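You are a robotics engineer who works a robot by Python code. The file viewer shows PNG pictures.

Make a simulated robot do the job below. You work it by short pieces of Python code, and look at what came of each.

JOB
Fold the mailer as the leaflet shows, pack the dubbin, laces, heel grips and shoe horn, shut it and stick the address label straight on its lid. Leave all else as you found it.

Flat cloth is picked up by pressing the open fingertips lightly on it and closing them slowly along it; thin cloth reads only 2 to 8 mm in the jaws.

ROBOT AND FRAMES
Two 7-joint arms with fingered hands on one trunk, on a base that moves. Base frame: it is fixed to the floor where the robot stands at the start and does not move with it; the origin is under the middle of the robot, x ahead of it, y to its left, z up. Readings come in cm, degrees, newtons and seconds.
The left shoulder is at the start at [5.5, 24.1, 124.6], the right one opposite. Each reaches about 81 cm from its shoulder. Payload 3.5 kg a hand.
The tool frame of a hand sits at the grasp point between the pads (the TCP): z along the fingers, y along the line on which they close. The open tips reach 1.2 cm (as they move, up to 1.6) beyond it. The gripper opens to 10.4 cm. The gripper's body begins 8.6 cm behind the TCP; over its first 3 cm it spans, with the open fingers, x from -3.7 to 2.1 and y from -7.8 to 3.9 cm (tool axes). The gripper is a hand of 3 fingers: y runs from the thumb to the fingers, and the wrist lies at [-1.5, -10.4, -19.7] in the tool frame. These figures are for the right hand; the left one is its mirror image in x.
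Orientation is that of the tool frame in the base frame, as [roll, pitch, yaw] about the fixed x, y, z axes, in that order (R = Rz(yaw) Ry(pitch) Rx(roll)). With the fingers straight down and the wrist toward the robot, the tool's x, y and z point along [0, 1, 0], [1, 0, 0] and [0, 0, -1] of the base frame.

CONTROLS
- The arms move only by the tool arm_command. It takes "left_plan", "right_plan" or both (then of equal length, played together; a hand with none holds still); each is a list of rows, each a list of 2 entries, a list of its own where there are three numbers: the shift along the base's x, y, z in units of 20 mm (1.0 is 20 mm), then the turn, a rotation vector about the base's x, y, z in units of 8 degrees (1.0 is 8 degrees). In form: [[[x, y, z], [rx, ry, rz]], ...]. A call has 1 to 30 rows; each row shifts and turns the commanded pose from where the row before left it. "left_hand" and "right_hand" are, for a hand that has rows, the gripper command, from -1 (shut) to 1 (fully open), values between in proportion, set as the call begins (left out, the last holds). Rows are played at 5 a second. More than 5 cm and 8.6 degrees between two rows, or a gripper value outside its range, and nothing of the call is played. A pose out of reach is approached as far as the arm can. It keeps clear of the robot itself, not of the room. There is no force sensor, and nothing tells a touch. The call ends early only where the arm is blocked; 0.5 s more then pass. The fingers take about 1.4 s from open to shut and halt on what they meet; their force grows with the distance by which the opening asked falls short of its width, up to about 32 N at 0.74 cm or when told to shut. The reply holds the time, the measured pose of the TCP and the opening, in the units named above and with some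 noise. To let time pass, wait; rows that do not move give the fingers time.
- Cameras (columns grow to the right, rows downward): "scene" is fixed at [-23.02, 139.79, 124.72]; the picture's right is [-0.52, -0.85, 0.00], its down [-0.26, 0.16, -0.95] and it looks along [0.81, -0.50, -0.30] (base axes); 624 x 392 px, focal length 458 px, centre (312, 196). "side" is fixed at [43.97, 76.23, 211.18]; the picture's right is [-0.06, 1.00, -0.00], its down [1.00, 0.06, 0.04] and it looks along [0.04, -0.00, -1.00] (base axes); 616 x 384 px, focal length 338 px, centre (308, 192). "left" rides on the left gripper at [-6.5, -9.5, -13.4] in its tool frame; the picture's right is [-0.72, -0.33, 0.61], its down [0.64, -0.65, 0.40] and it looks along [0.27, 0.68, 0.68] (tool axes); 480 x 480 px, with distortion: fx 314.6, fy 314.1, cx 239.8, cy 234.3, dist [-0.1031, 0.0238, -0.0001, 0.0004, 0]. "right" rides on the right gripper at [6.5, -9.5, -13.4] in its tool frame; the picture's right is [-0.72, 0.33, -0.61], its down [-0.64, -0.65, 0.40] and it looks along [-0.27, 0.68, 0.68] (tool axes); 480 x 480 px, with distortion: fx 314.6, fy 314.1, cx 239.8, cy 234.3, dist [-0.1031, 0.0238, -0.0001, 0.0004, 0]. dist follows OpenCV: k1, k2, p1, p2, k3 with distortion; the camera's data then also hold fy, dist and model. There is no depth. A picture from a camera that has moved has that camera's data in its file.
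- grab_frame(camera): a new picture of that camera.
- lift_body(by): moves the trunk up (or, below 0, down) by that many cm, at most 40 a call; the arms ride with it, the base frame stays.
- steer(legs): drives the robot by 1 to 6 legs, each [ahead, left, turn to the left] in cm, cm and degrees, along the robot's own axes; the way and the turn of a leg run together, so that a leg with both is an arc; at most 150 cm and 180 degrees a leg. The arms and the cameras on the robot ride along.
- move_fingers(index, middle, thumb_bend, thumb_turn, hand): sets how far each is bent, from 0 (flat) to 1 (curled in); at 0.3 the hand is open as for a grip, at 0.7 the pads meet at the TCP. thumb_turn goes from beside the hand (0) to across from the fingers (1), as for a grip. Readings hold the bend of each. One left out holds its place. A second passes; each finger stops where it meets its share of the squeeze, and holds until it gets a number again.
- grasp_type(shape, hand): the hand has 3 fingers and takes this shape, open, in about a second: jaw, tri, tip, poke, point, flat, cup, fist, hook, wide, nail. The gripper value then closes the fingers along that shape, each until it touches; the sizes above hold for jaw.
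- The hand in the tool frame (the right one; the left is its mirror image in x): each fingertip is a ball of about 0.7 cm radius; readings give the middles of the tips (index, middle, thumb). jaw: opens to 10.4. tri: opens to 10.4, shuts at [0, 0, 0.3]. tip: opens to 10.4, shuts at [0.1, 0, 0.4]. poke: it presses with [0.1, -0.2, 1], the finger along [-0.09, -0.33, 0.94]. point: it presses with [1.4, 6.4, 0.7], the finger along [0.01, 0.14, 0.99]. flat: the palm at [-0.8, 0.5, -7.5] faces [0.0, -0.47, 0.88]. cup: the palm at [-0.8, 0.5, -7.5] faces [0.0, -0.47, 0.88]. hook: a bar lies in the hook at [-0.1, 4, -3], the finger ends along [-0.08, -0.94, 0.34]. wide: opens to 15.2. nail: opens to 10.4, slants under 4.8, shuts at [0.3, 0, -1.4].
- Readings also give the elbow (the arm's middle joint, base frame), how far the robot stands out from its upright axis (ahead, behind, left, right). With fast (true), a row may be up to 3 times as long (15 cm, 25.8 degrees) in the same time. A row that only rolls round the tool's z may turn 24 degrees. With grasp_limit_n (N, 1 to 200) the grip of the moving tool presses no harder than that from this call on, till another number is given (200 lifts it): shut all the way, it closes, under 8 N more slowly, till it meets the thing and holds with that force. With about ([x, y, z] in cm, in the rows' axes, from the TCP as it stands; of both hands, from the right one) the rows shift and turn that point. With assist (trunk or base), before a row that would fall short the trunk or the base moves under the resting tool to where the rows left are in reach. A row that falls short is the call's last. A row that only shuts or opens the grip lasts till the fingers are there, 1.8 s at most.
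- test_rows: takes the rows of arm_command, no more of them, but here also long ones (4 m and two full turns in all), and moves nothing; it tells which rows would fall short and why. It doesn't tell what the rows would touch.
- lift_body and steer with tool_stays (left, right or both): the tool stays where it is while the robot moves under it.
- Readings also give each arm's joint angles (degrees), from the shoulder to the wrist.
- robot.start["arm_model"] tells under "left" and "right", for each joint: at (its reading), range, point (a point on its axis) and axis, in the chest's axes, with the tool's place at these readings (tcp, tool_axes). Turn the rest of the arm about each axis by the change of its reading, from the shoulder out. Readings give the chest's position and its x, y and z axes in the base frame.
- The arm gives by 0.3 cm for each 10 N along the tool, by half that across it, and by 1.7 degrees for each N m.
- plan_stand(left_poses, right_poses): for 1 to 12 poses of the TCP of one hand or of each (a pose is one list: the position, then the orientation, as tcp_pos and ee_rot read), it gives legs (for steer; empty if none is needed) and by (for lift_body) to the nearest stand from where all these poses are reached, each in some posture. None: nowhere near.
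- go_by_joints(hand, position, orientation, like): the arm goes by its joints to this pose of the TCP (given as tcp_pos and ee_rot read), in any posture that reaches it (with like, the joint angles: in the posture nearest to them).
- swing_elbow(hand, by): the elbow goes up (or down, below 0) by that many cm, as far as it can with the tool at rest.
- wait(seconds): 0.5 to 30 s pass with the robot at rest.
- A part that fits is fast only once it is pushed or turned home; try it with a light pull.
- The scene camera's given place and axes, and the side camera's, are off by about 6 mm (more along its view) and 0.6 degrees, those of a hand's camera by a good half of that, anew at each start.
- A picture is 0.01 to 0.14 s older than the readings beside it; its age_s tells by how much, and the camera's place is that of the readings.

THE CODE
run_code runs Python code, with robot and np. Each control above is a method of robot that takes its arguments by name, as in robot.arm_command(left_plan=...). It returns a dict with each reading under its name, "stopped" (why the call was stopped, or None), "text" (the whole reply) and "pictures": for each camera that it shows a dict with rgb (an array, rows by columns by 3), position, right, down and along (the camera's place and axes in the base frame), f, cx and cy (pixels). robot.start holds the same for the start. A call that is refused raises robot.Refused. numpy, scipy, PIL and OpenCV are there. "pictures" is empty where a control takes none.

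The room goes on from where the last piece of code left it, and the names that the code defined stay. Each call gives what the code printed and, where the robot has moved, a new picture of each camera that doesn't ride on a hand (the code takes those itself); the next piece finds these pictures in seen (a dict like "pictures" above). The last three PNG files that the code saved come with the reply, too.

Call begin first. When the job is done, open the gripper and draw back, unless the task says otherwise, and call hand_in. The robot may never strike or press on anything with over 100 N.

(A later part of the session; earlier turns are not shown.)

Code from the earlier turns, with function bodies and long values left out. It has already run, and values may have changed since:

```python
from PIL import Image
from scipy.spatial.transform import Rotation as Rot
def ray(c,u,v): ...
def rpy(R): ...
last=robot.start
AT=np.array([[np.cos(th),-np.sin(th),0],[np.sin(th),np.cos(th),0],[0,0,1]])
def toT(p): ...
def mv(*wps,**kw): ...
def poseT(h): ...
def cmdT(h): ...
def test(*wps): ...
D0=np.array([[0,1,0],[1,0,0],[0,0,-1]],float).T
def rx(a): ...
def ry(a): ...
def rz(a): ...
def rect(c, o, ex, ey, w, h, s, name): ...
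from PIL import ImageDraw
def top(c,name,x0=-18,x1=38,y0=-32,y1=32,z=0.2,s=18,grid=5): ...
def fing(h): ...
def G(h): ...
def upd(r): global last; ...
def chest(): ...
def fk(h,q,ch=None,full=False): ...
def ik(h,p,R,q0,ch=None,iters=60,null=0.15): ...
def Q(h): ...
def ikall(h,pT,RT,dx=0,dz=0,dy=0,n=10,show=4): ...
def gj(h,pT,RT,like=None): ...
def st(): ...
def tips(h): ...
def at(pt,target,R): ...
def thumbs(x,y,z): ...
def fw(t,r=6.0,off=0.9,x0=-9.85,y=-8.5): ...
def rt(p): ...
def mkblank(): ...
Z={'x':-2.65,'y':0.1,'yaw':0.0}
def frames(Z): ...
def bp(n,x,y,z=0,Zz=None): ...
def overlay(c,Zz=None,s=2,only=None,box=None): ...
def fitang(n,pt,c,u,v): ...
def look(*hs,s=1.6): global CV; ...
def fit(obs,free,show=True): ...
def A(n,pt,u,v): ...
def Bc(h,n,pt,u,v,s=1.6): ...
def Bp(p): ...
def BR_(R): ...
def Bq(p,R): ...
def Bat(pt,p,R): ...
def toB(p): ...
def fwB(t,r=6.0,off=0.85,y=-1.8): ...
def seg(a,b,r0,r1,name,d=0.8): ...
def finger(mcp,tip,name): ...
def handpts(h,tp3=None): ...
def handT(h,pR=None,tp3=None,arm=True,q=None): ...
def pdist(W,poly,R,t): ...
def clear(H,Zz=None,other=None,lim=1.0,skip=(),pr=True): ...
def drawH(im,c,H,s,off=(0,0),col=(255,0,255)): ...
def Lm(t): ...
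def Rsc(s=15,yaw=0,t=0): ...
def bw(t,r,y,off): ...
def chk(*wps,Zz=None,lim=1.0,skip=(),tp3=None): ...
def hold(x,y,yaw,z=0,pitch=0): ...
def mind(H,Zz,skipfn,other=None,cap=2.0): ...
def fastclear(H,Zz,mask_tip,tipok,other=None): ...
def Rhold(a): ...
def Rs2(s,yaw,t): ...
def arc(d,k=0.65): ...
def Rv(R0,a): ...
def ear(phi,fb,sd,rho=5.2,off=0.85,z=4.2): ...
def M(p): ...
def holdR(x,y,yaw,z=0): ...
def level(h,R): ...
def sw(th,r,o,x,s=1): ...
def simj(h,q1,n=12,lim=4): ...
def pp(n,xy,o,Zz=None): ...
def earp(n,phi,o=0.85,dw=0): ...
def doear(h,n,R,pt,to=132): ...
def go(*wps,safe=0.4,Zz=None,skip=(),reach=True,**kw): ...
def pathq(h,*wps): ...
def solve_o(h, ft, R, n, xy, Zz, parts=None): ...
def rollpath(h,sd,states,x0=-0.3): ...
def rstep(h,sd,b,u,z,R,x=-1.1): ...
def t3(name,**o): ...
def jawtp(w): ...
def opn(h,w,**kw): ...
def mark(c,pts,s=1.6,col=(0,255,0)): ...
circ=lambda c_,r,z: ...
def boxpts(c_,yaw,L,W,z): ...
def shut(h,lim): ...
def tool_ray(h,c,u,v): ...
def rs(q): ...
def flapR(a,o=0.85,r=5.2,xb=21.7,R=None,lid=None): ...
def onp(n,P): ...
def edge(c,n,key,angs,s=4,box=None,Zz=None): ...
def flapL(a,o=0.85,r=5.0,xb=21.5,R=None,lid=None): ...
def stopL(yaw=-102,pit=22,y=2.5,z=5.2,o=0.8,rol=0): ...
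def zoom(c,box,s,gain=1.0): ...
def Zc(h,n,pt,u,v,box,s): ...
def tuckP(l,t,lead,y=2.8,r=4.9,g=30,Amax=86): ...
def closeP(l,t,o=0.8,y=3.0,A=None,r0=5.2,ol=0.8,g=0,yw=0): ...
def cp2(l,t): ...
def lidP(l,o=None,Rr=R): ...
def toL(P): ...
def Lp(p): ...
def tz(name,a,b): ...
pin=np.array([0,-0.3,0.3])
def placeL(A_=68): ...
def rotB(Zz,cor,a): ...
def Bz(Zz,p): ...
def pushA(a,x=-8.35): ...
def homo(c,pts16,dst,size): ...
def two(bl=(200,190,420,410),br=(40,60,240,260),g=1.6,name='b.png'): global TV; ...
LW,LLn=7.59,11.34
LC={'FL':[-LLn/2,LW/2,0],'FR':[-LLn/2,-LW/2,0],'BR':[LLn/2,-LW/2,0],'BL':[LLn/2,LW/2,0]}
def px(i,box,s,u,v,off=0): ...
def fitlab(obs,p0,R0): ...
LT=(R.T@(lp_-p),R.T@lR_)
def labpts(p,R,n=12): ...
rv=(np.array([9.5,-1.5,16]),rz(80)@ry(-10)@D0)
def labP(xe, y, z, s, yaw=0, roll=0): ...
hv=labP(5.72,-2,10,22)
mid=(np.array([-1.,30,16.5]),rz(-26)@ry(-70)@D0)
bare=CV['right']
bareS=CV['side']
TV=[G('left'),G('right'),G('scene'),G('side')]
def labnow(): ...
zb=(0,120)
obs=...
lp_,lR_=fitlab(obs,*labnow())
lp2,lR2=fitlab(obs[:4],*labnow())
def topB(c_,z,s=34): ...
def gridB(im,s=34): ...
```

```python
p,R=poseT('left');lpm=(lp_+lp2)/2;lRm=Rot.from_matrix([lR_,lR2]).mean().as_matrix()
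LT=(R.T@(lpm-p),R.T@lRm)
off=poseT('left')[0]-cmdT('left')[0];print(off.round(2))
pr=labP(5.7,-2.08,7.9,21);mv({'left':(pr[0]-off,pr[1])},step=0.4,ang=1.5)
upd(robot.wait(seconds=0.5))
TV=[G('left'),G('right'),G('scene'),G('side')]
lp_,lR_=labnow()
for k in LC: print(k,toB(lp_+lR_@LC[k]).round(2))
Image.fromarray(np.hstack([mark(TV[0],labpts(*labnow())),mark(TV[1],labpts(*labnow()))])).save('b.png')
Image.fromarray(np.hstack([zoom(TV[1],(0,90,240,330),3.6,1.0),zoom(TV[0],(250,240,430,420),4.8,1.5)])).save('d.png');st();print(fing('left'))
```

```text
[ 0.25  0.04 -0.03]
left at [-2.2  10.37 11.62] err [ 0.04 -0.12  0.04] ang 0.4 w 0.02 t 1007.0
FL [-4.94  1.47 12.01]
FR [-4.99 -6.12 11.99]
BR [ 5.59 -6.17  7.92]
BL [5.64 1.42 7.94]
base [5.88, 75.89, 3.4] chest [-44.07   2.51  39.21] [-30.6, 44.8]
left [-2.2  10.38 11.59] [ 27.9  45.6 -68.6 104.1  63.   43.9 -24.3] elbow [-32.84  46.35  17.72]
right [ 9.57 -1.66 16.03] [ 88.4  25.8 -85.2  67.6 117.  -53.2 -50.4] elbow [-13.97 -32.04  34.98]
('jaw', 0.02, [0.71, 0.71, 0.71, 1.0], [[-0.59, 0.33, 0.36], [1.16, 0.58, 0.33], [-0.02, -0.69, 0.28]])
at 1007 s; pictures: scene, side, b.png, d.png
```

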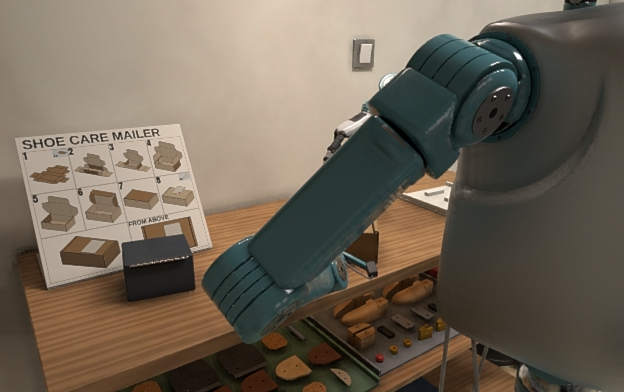

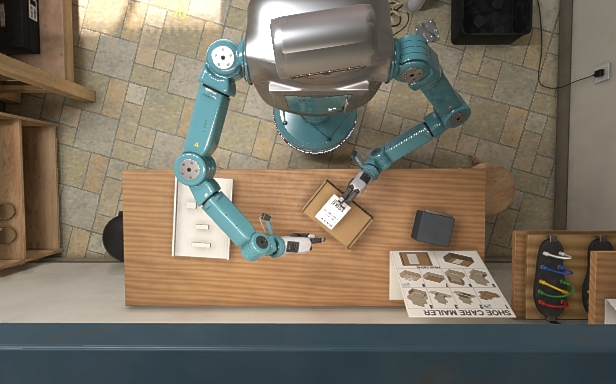

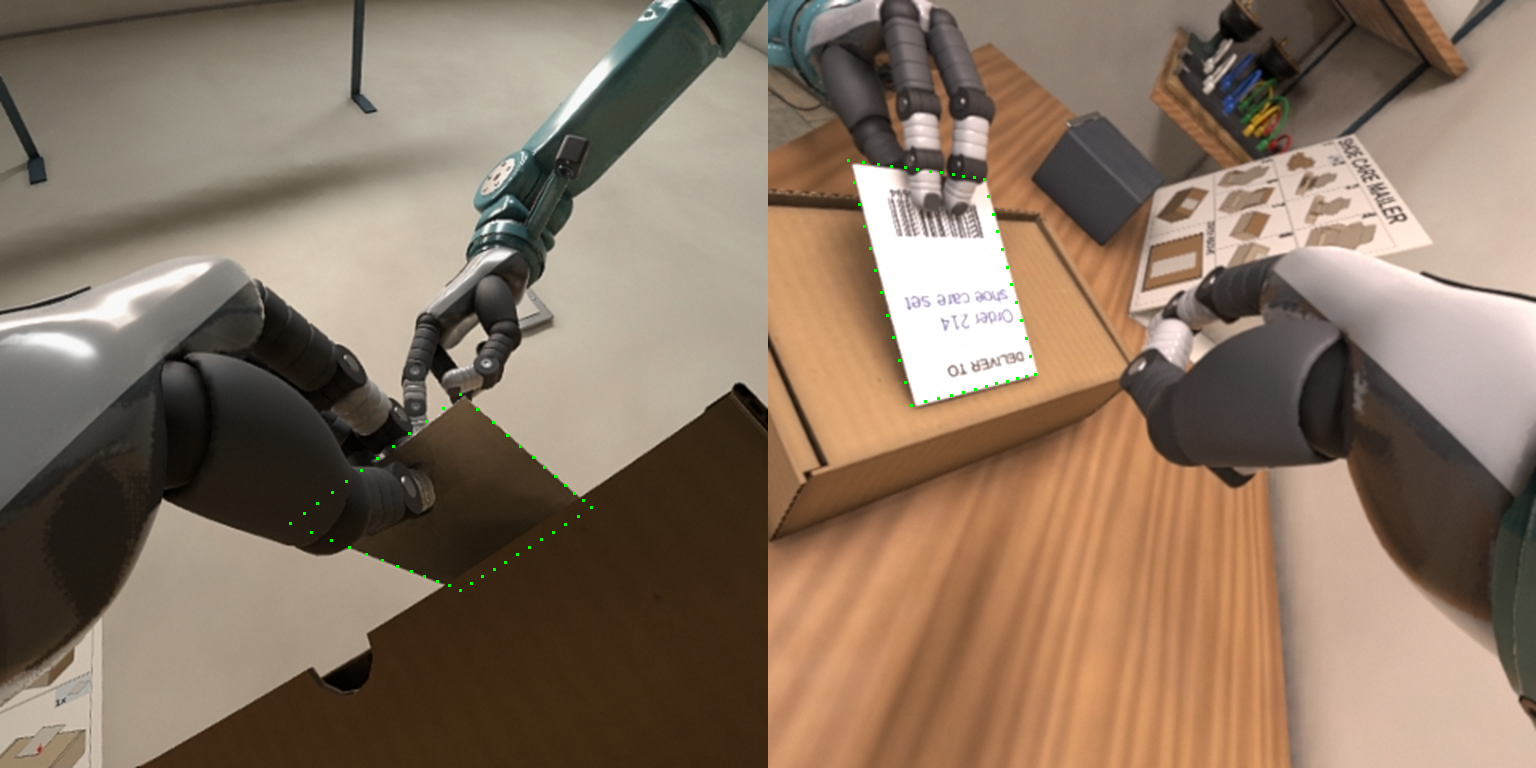

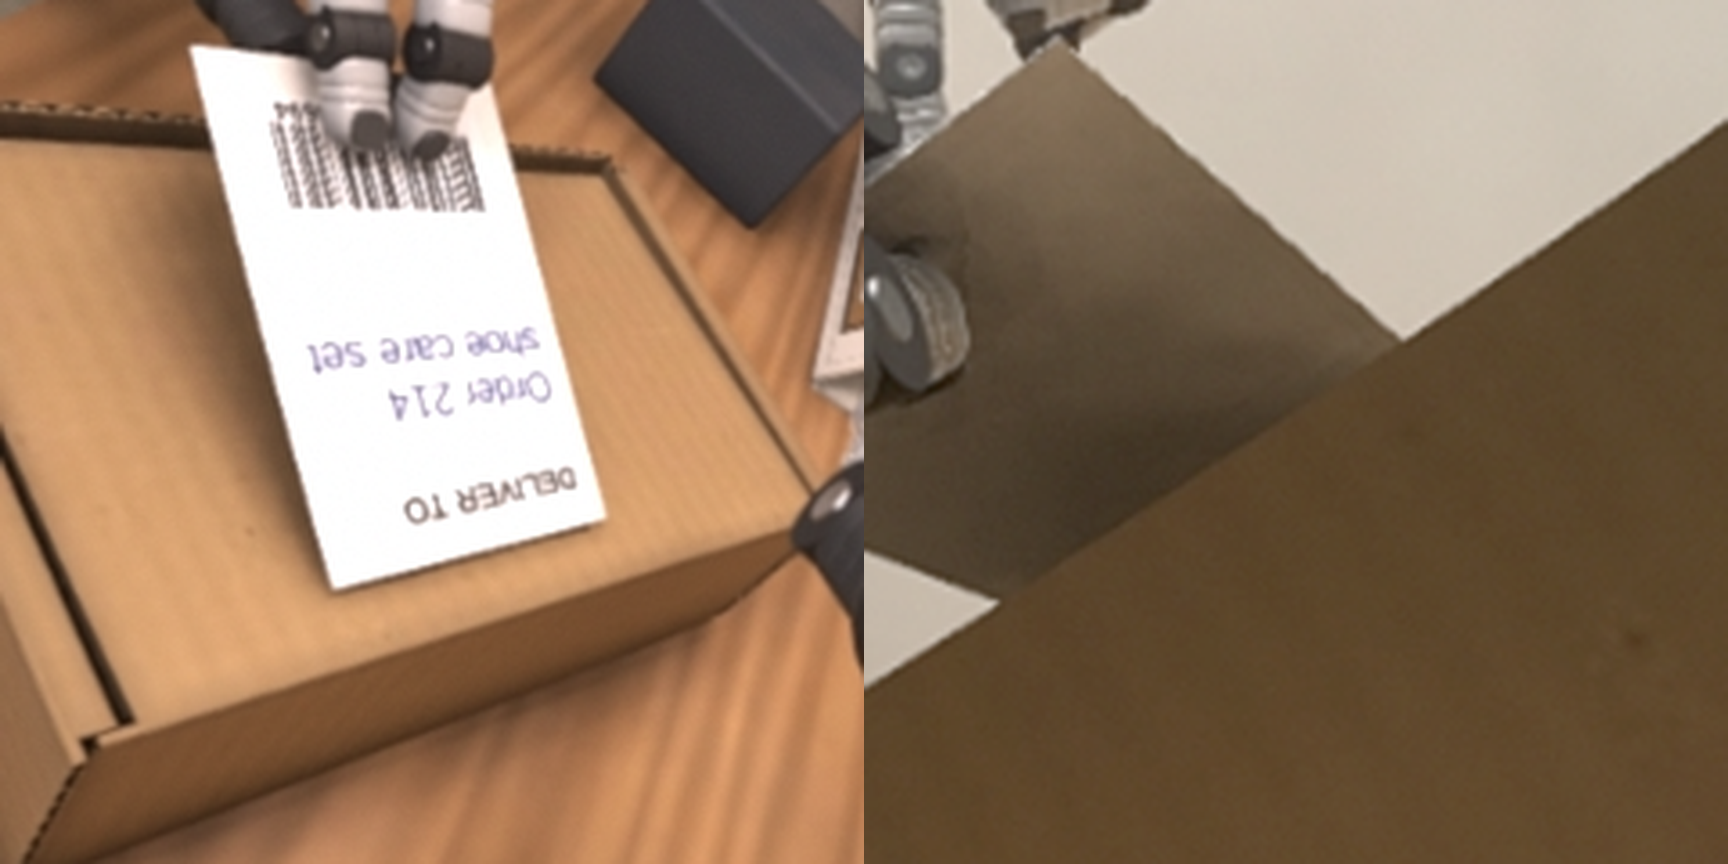

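```python
zb=(0,90)
obs=[('BR',px(1,zb,3.6,333,589)),('BL',px(1,zb,3.6,606,518)),('FR',px(1,zb,3.6,191,45)),('FL',px(1,zb,3.6,493,85)),('FR',px(0,(250,240),4.8,1062,42,864))]
for o in (obs,obs[:4]):
    lp_,lR_=fitlab(o,*labnow())
    print({k:toB(lp_+lR_@LC[k]).round(2).tolist() for k in LC},'rel rpy',rpy(rz(-Z['yaw'])@lR_).round(1))
def onz(c_,uv,z):
    o,d=ray(c_,*uv);o=toT(o);d=AT.T@d;return toB(o+d*(z-o[2])/d[2]).round(2)
for z in(7.7,7.9,8.1): print(z,[onz(TV[1],o[1][1],z).tolist() for o in obs[:2]])
print('back edge',[onz(TV[1],px(1,zb,3.6,u,v)[1],7.5).tolist() for u,v in[(133,728),(400,644),(780,535)]])
Image.fromarray(np.hstack([gridB(topB(TV[1],7.5)),gridB(topB(TV[3],9))])).save('c.png')
```

```text
label centre [1.41 7.82 9.9 ] rpy [  0.6  21.5 -38.4] res [1.7 0.7 1.2 1.1 2.3]
{'FL': [-4.84, 1.51, 12.01], 'FR': [-4.8, -6.08, 11.94], 'BR': [5.75, -5.98, 7.78], 'BL': [5.71, 1.61, 7.85]} rel rpy [ 0.6 21.5  0.5]
label centre [1.4  8.03 9.78] rpy [  0.4  21.2 -39.1] res [0.1 0.2 0.2 0.3]
{'FL': [-4.96, 1.73, 11.86], 'FR': [-4.99, -5.86, 11.81], 'BR': [5.58, -5.88, 7.7], 'BL': [5.62, 1.71, 7.76]} rel rpy [ 0.4 21.2 -0.1]
7.7 [[5.59, -5.87, 7.7], [5.58, 1.76, 7.7]]
7.9 [[5.67, -5.99, 7.9], [5.66, 1.56, 7.9]]
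8.1 [[5.75, -6.12, 8.1], [5.74, 1.36, 8.1]]
back edge [[7.05, -10.35, 7.5], [7.06, -4.98, 7.5], [7.38, 7.72, 7.5]]
at 1007 s; pictures: c.png
```

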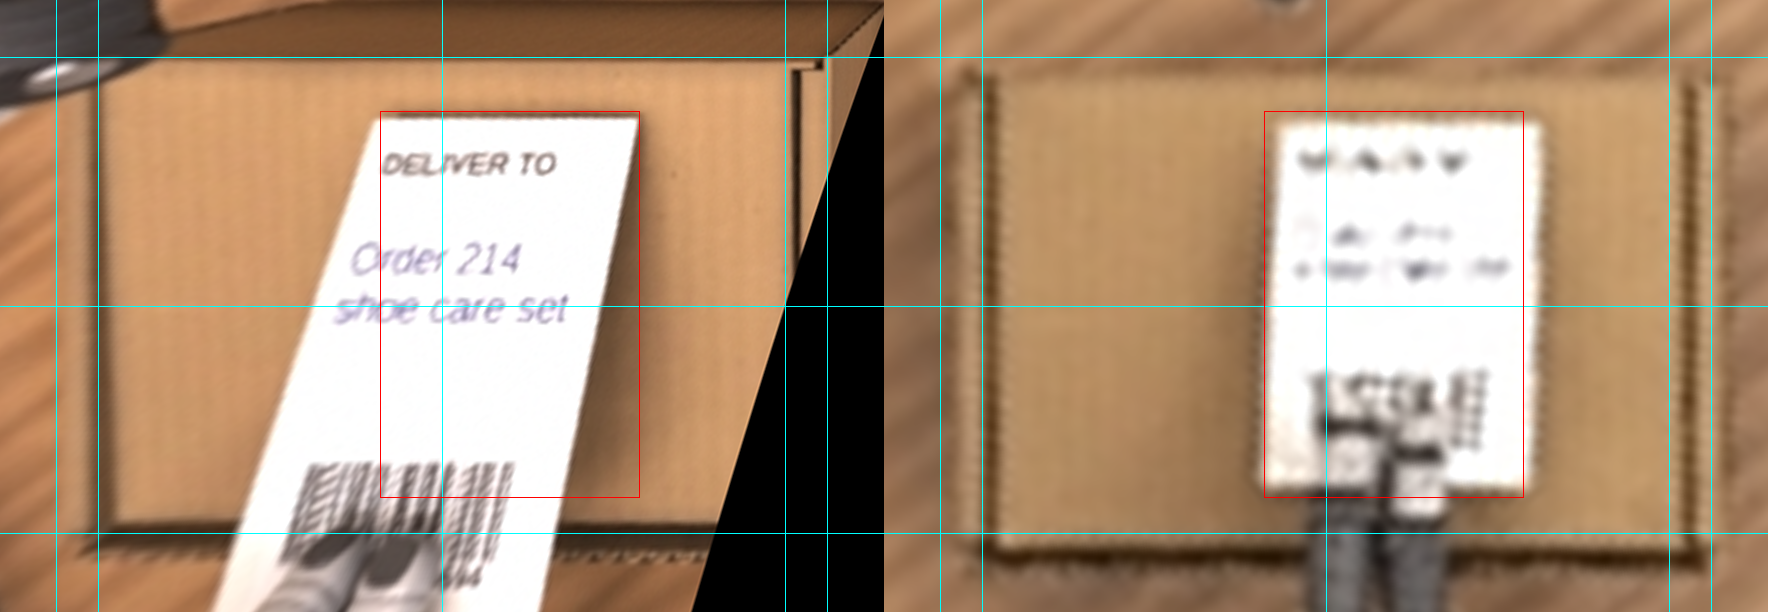

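```python
p,R=cmdT('left');RB=BR_(np.eye(3))
w1=(p+RB@[0.07,0.05,-0.38],R);w2=(p+RB@[-0.2,0.05,-1.2],R)
chk({'left':w1},{'left':w2},lim=2.5)
mv({'left':w1},step=0.13)
mv({'left':w2},step=0.2)
upd(robot.wait(seconds=0.5))
TV=[G('left'),G('right'),G('scene'),G('side')]
Image.fromarray(np.hstack([zoom(TV[1],(0,90,240,330),3.6,1.0),zoom(TV[0],(210,220,430,440),864/220,1.5)])).save('d.png')
Image.fromarray(np.hstack([gridB(topB(TV[1],7.5)),gridB(topB(TV[3],8.5))])).save('c.png');st();print(fing('left'))
```

```text
chk n 2 {'l:th2/lid': (-0.4, 1), 'l:thT/lid': (-0.3, 1), 'l:th2/F': (-0.2, 1), 'l:th2/tuck': (-0.2, 1), 'l:thT/tuck': (0.2, 1), 'l:thT/F': (1.0, 1), 'l:th1/F': (1.3, 1), 'l:th1/lid': (2.2, 1), 'l:th1/tuck': (2.2, 1), 'l:wrist/table': (2.2, 1), 'l:idxT/lid': (2.5, 1)} margin {'left': 41} err {'left': np.float64(0.0)}
left at [-2.06 10.5  11.15] err [ 0.09  0.02 -0.05] ang 0.3 w 0.02 t 1008.3
left at [-2.38 10.67 10.24] err [-0.02  0.02 -0.14] ang 0.3 w 0.02 t 1009.7
base [5.88, 75.89, 3.4] chest [-44.07   2.51  39.21] [-30.6, 44.8]
left [-2.39 10.66 10.23] [ 27.7  45.  -69.6 101.6  61.1  45.7 -22.4] elbow [-33.12  46.31  17.92]
right [ 9.57 -1.66 16.03] [ 88.4  25.9 -85.2  67.6 117.  -53.2 -50.4] elbow [-13.97 -32.04  34.98]
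('jaw', 0.02, [0.7, 0.7, 0.7, 1.0], [[-0.59, 0.33, 0.36], [1.15, 0.59, 0.39], [0.0, -0.73, 0.2]])
at 1010 s; pictures: scene, side, d.png, c.png
```

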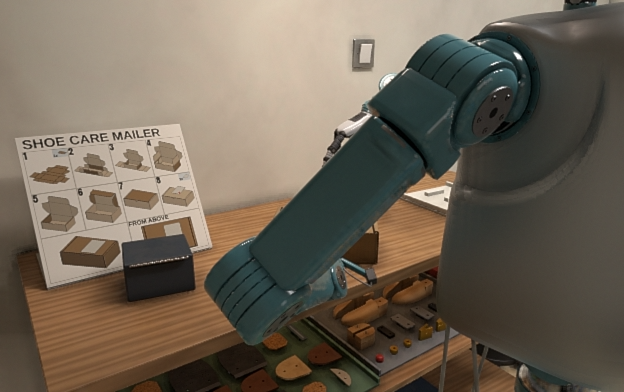

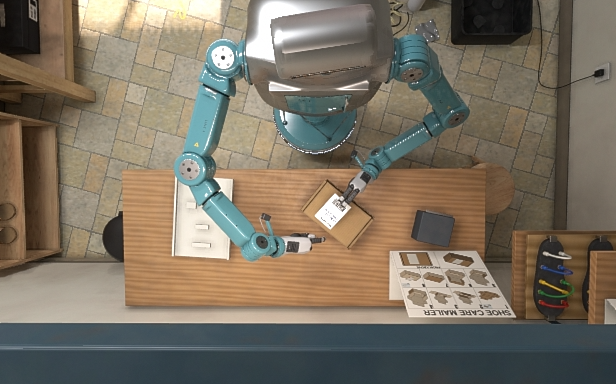

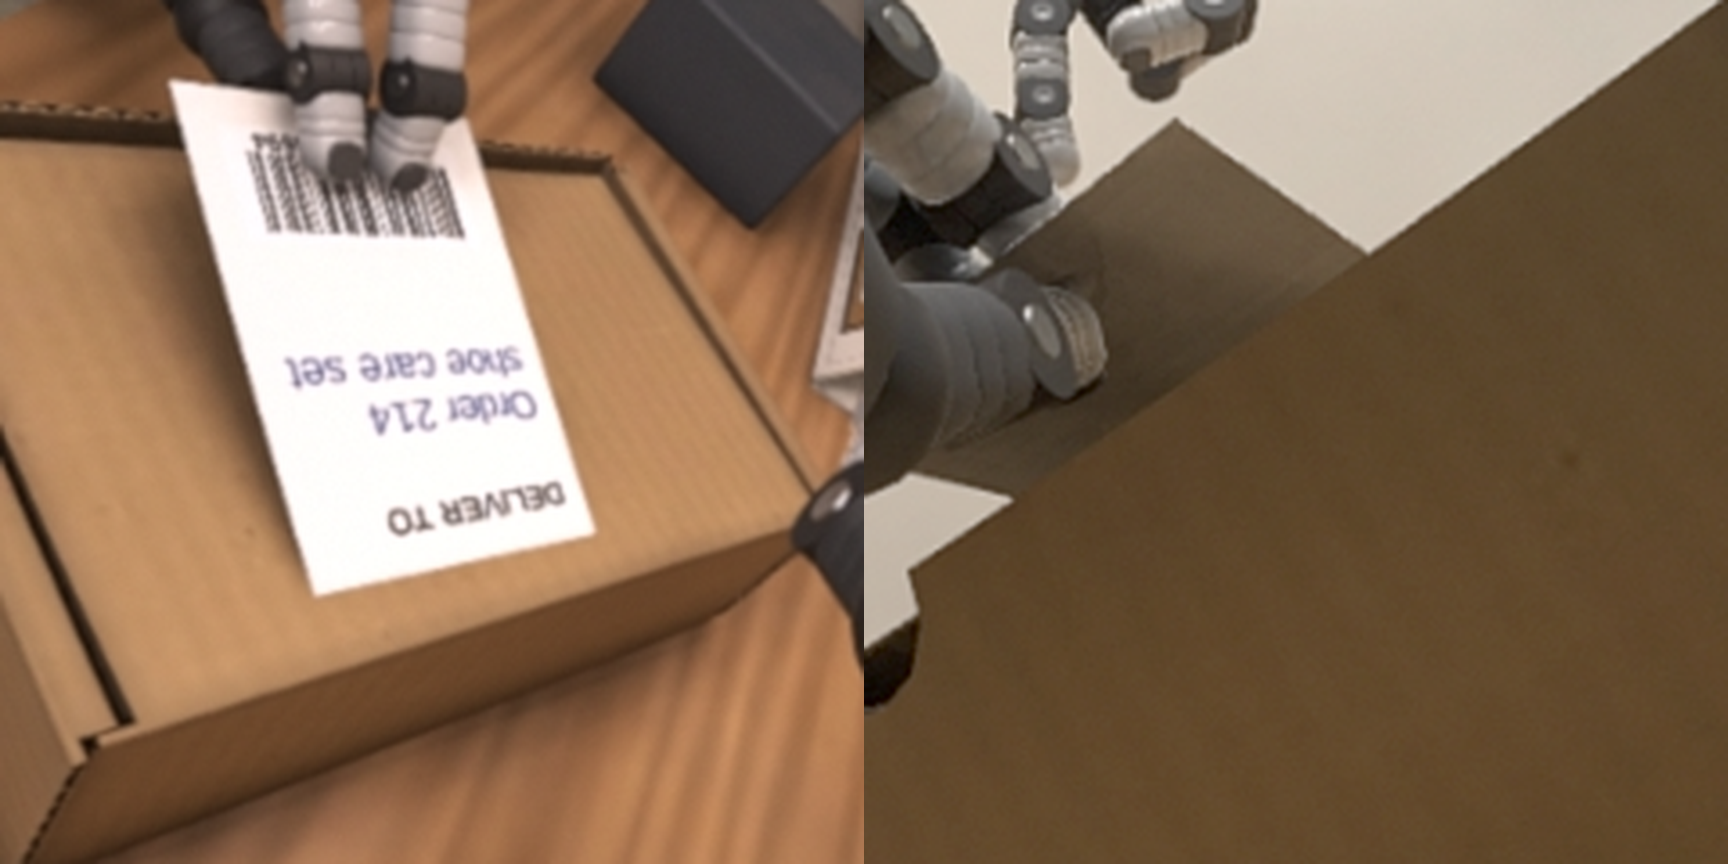

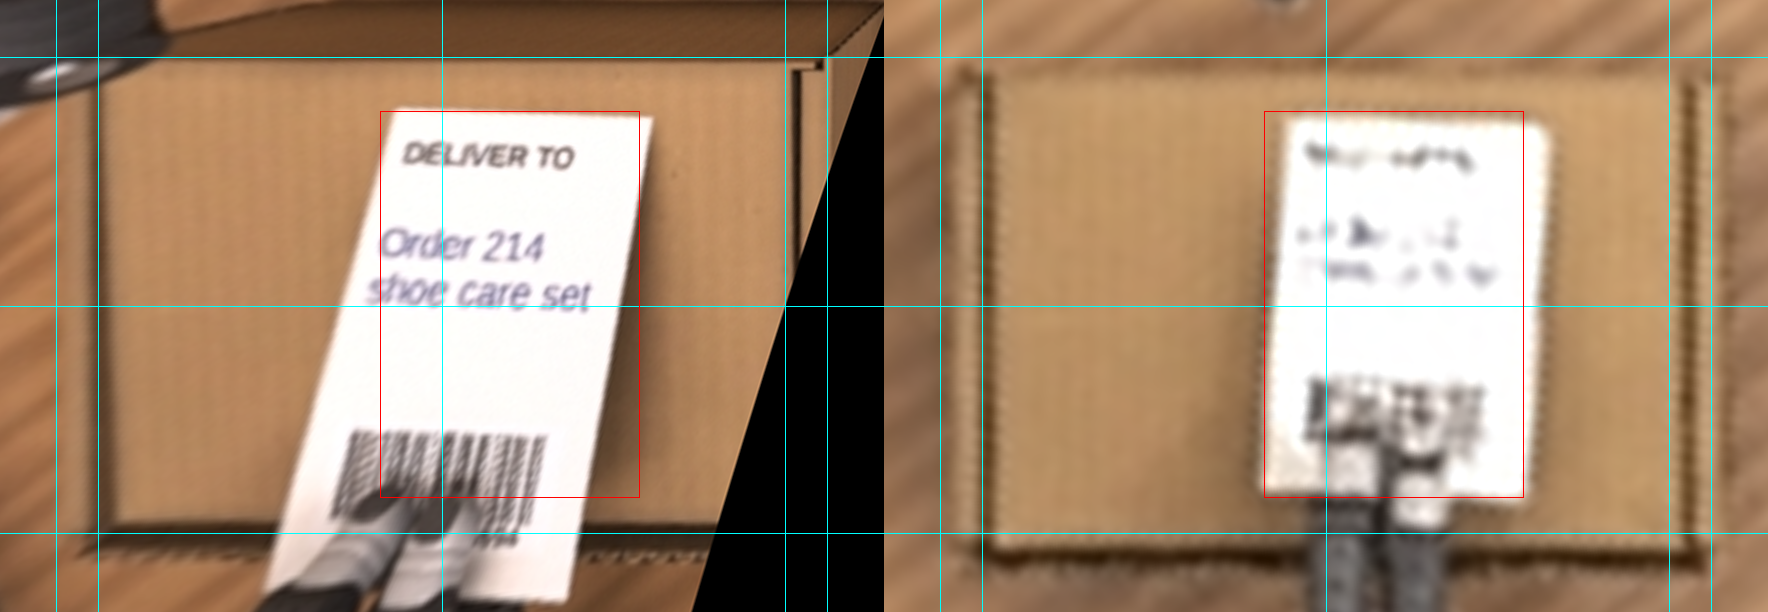

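```python
def meas(br,bl,zb=(0,90),s=3.6,z=7.5):
    a=onz(TV[1],px(1,zb,s,*br)[1],z);b=onz(TV[1],px(1,zb,s,*bl)[1],z);d=b-a
    print('far edge',a,b,'mid',((a+b)/2).round(2),'len',np.linalg.norm(d).round(2),'yaw',np.degrees(np.arctan2(-d[0],d[1])).round(1))
meas((314,597),(595,533))
p,R=cmdT('left');pp_=p+R@pin
mv({'left':at(pin,pp_+[0,0,0.1],rz(2.2)@R)},step=0.2,ang=0.5)
upd(robot.wait(seconds=0.5))
TV=[G('left'),G('right'),G('scene'),G('side')]
Image.fromarray(zoom(TV[1],(0,90,240,330),3.6,1.0)).save('d.png')
Image.fromarray(np.hstack([gridB(topB(TV[1],7.5)),gridB(topB(TV[3],8.5))])).save('c.png');print(fing('left'))
```

```text
far edge [ 5.56 -6.21  7.5 ] [5.81 1.36 7.5 ] mid [ 5.68 -2.42  7.5 ] len 7.57 yaw -1.9
left at [-2.37 10.7  10.43] err [-0.01  0.06 -0.05] ang 0.4 w 0.02 t 1011.3
('jaw', 0.02, [0.71, 0.71, 0.7, 1.0], [[-0.59, 0.33, 0.36], [1.08, 0.54, 0.32], [0.03, -0.7, 0.31]])
at 1012 s; pictures: scene, side, d.png, c.png
```

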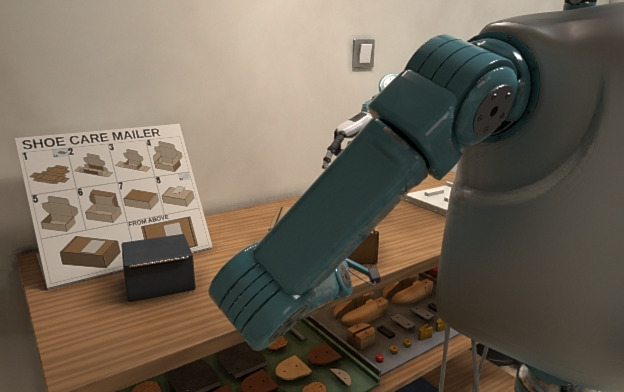

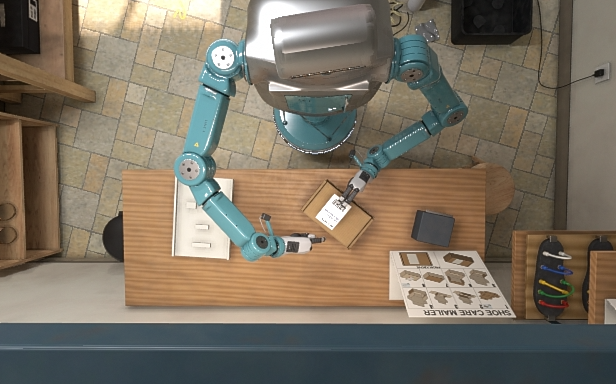

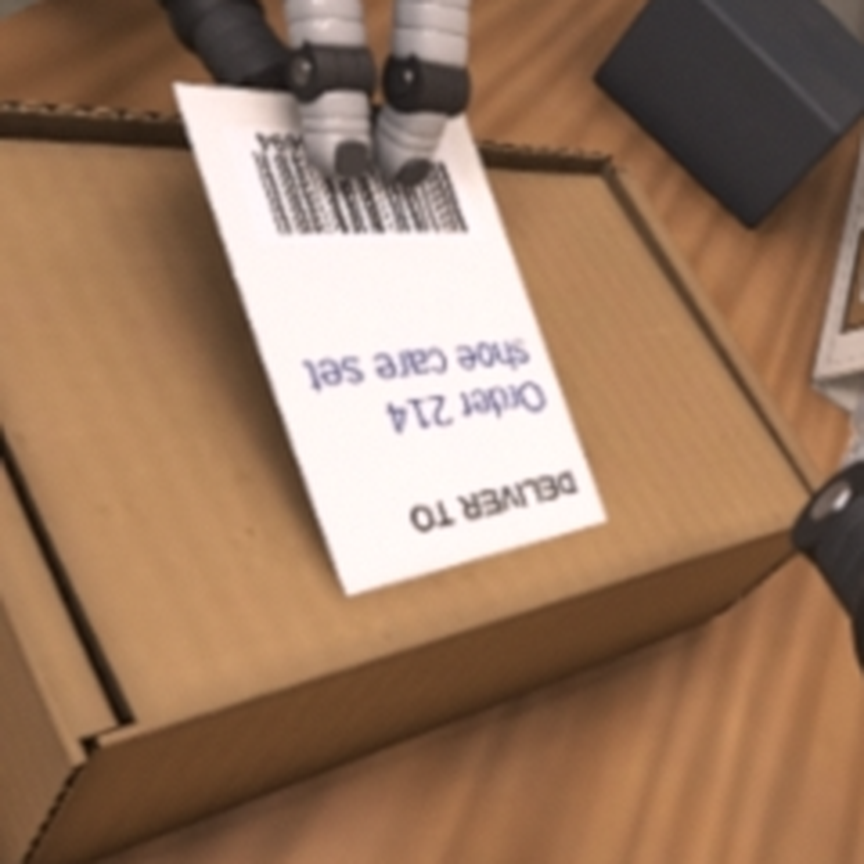

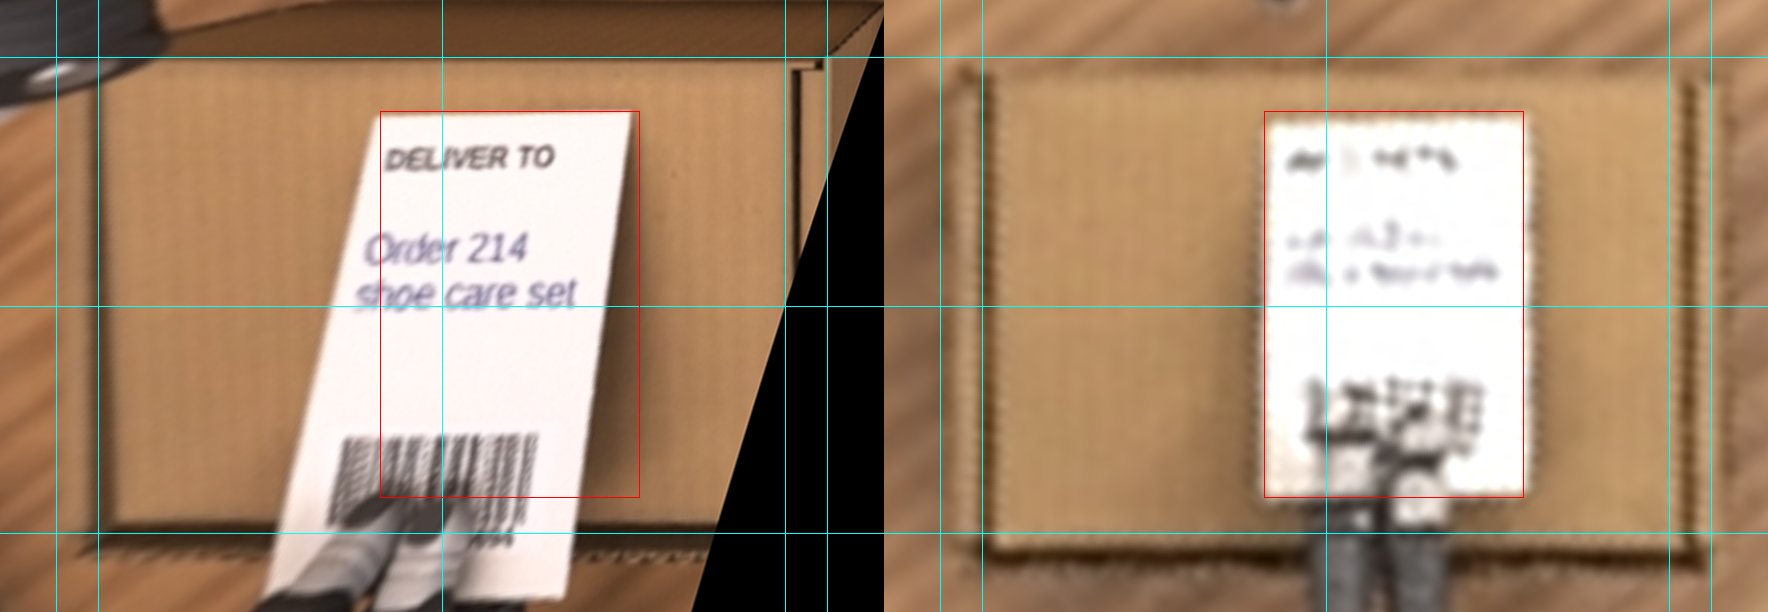

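```python
meas((348,596),(607,519))
p,R=cmdT('left');pp_=p+R@pin
mv({'left':at(pin,pp_+RB@[0.03,-0.06,0],rz(-0.9)@R)},step=0.2,ang=0.3)
upd(robot.wait(seconds=0.5))
TV=[G('left'),G('right'),G('scene'),G('side')]
Image.fromarray(zoom(TV[1],(0,90,240,330),3.6,1.0)).save('d.png')
Image.fromarray(np.hstack([gridB(topB(TV[1],7.5)),gridB(topB(TV[3],8.5))])).save('c.png');print(fing('left'))
```

```text
far edge [ 5.74 -5.52  7.5 ] [5.53 1.97 7.5 ] mid [ 5.64 -1.78  7.5 ] len 7.49 yaw 1.6
left at [-2.37 10.71 10.42] err [ 0.01  0.13 -0.06] ang 0.5 w 0.02 t 1012.5
('jaw', 0.02, [0.71, 0.71, 0.69, 1.0], [[-0.59, 0.33, 0.36], [1.08, 0.53, 0.25], [0.06, -0.71, 0.2]])
at 1013 s; pictures: scene, side, d.png, c.png
```

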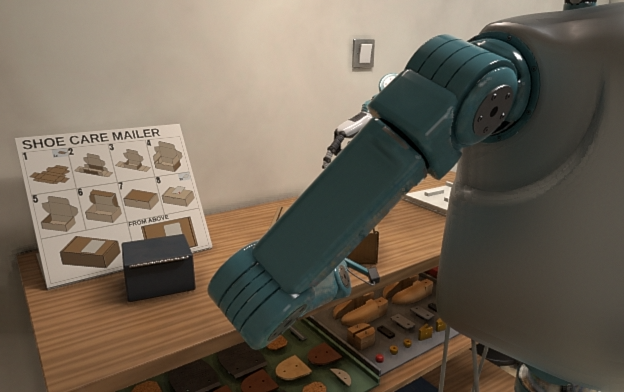

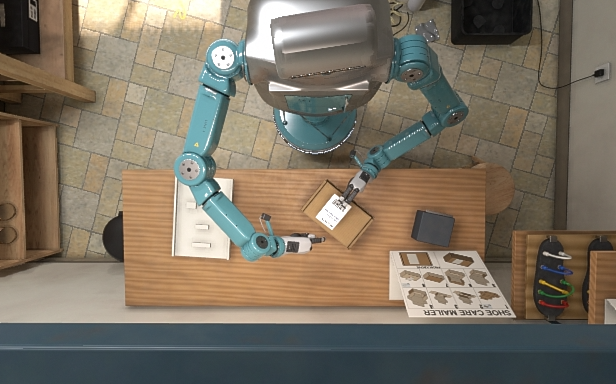

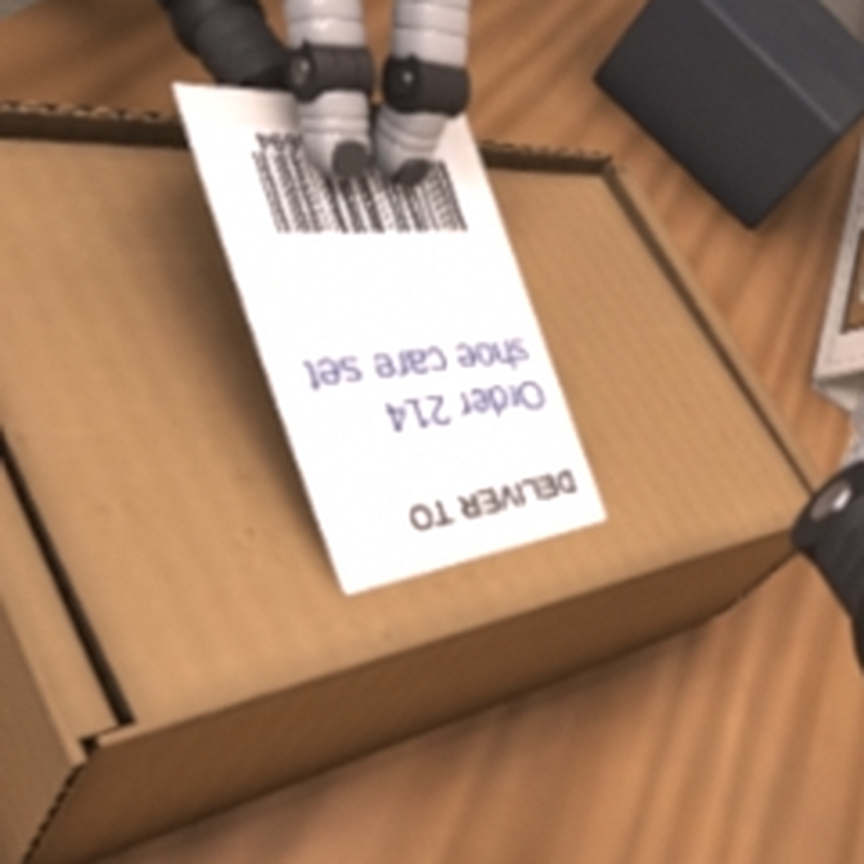

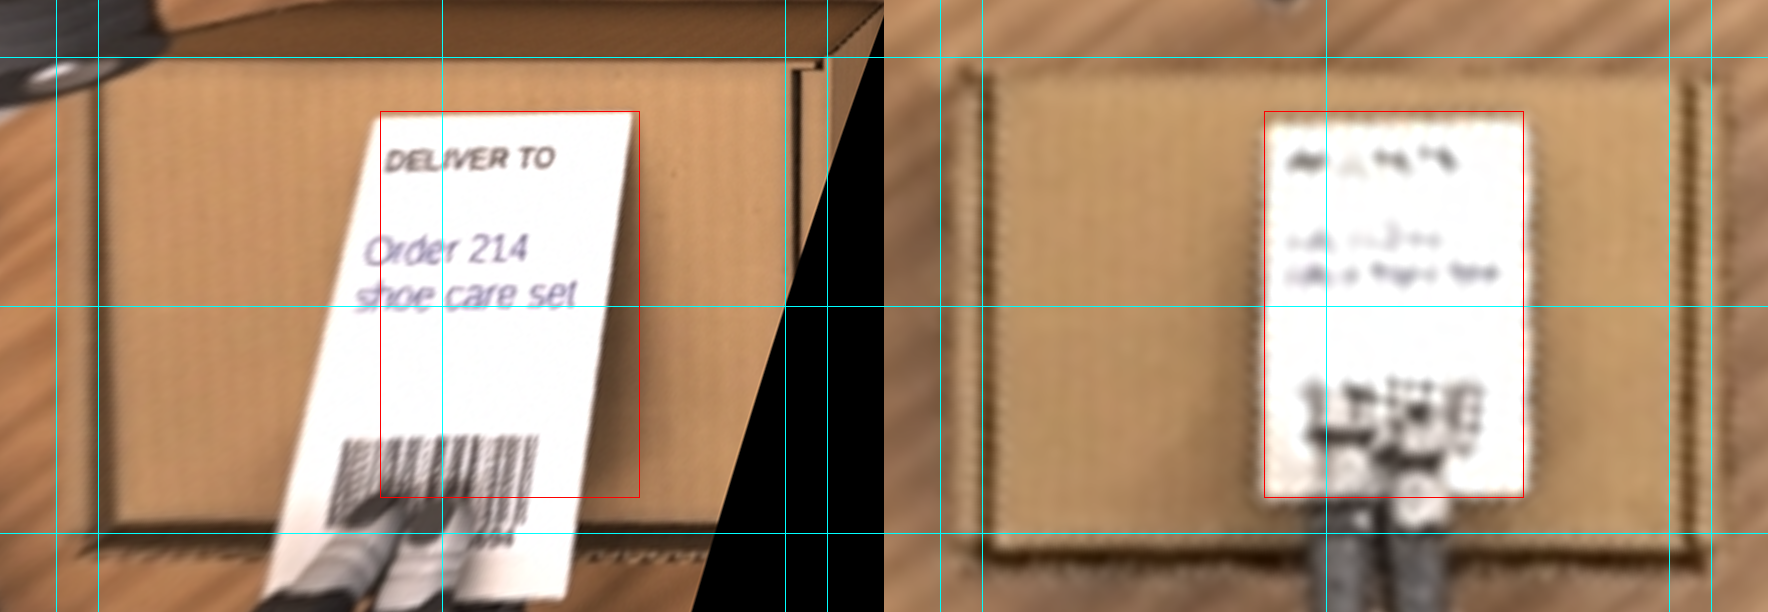

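```python
def hy():
    R=poseT('left')[1];x=R@[1,0,0];return round(np.degrees(np.arctan2(-x[0],x[1]))-Z['yaw'],2)
print(hy())
p,R=cmdT('left');pp_=p+R@pin
mv({'left':at(pin,pp_+RB@[0.03,-0.06,0],rz(-1.2)@R)},step=0.2,ang=0.4)
upd(robot.wait(seconds=0.5));print(hy())
TV=[G('left'),G('right'),G('scene'),G('side')]
Image.fromarray(zoom(TV[1],(0,90,240,330),3.6,1.0)).save('d.png')
Image.fromarray(np.hstack([gridB(topB(TV[1],7.5)),gridB(topB(TV[3],8.5))])).save('c.png');print(fing('left'))
```

```text
0.87
left at [-2.16 10.49 10.51] err [ 0.23 -0.02  0.03] ang 0.2 w 0.03 t 1013.9
-0.63
('jaw', 0.03, [0.71, 0.71, 0.69, 1.0], [[-0.59, 0.33, 0.36], [1.08, 0.53, 0.25], [0.06, -0.71, 0.2]])
at 1014 s; pictures: scene, side, d.png, c.png
```

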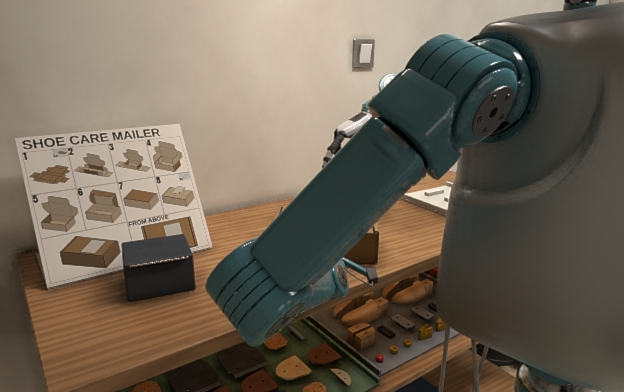

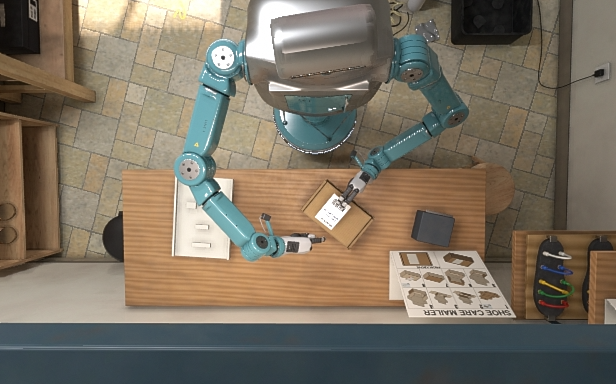

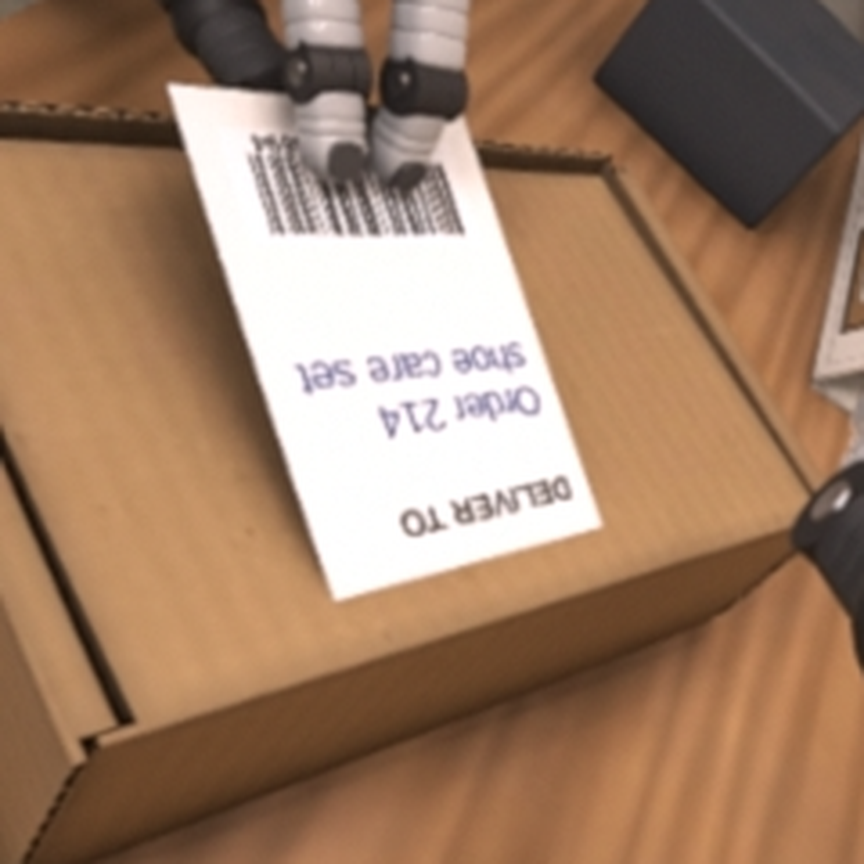

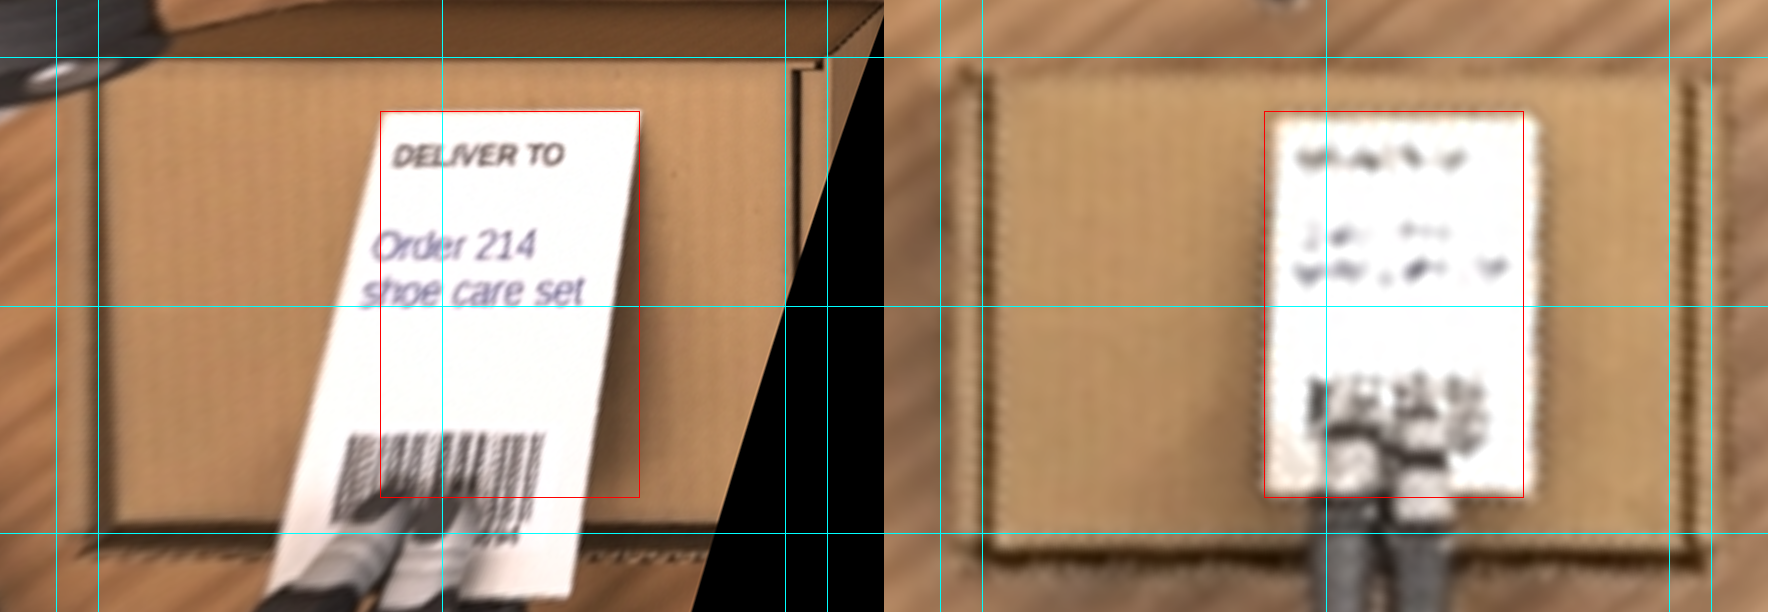

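```python
meas((335,601),(602,526))
Rpin=rz(80)@ry(4)@D0
ip=np.array(last['right_fingertips'][0]);print(ip)
pa=at(ip,Bp([5.1,-2.0,11.5]),Rpin);pb_=at(ip,Bp([5.1,-2.0,9.2]),Rpin);pc=at(ip,Bp([5.1,-2.0,8.35]),Rpin)
chk({'right':pa},{'right':pb_},{'right':pc},lim=3);pathq('right',{'right':pa},{'right':pc})
go({'right':pa},step=1.5,safe=1.5)
mv({'right':pb_},step=0.5)
upd(robot.wait(seconds=0.5))
print(toB(tips('right')[0]).round(2))
TV=[G('left'),G('right'),G('scene'),G('side')]
Image.fromarray(np.hstack([zoom(TV[1],(0,0,480,480),1.7,1.0),zoom(TV[0],(160,130,430,400),816/270,1.5)])).save('d.png')
Image.fromarray(np.hstack([gridB(topB(TV[1],7.5)),gridB(topB(TV[3],8.5))])).save('c.png')
```

```text
far edge [ 5.77 -5.83  7.5 ] [5.68 1.7  7.5 ] mid [ 5.72 -2.06  7.5 ] len 7.53 yaw 0.7
[ 1.45  6.33 -0.01]
chk n 4 {'r:idxT/lid': (0.0, 3), 'r:idxT/B': (1.4, 3), 'r:idx2/lid': (1.7, 3), 'r:th2/B': (1.8, 3), 'r:th2/lid': (1.8, 3), 'r:thT/B': (1.9, 3), 'r:thT/lid': (1.9, 3), 'r:idx2/B': (2.2, 3), 'r:th2/dR': (2.8, 3), 'r:thT/dR': (3.0, 3)} margin {'right': 46} err {'right': np.float64(0.0)}
0 [ 7.5 -1.4 14. ] [ 89.  25. -88.  73. 109. -54. -41.] 0.0
2 [ 5.5 -1.4 10.4] [ 87.  24. -90.  76. 100. -56. -34.] 0.0
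3 [ 5.5 -1.4  8.8] [ 84.  23. -88.  75.  98. -55. -34.] 0.0
right at [ 5.65 -1.65 12.21] err [ 0.15 -0.25  0.28] ang 0.4 w 9.6 t 1015.5
right at [ 5.68 -1.62  9.82] err [ 0.18 -0.22  0.19] ang 0.4 w 9.6 t 1016.7
[ 5.34 -2.02  9.46]
at 1017 s; pictures: scene, side, d.png, c.png
```

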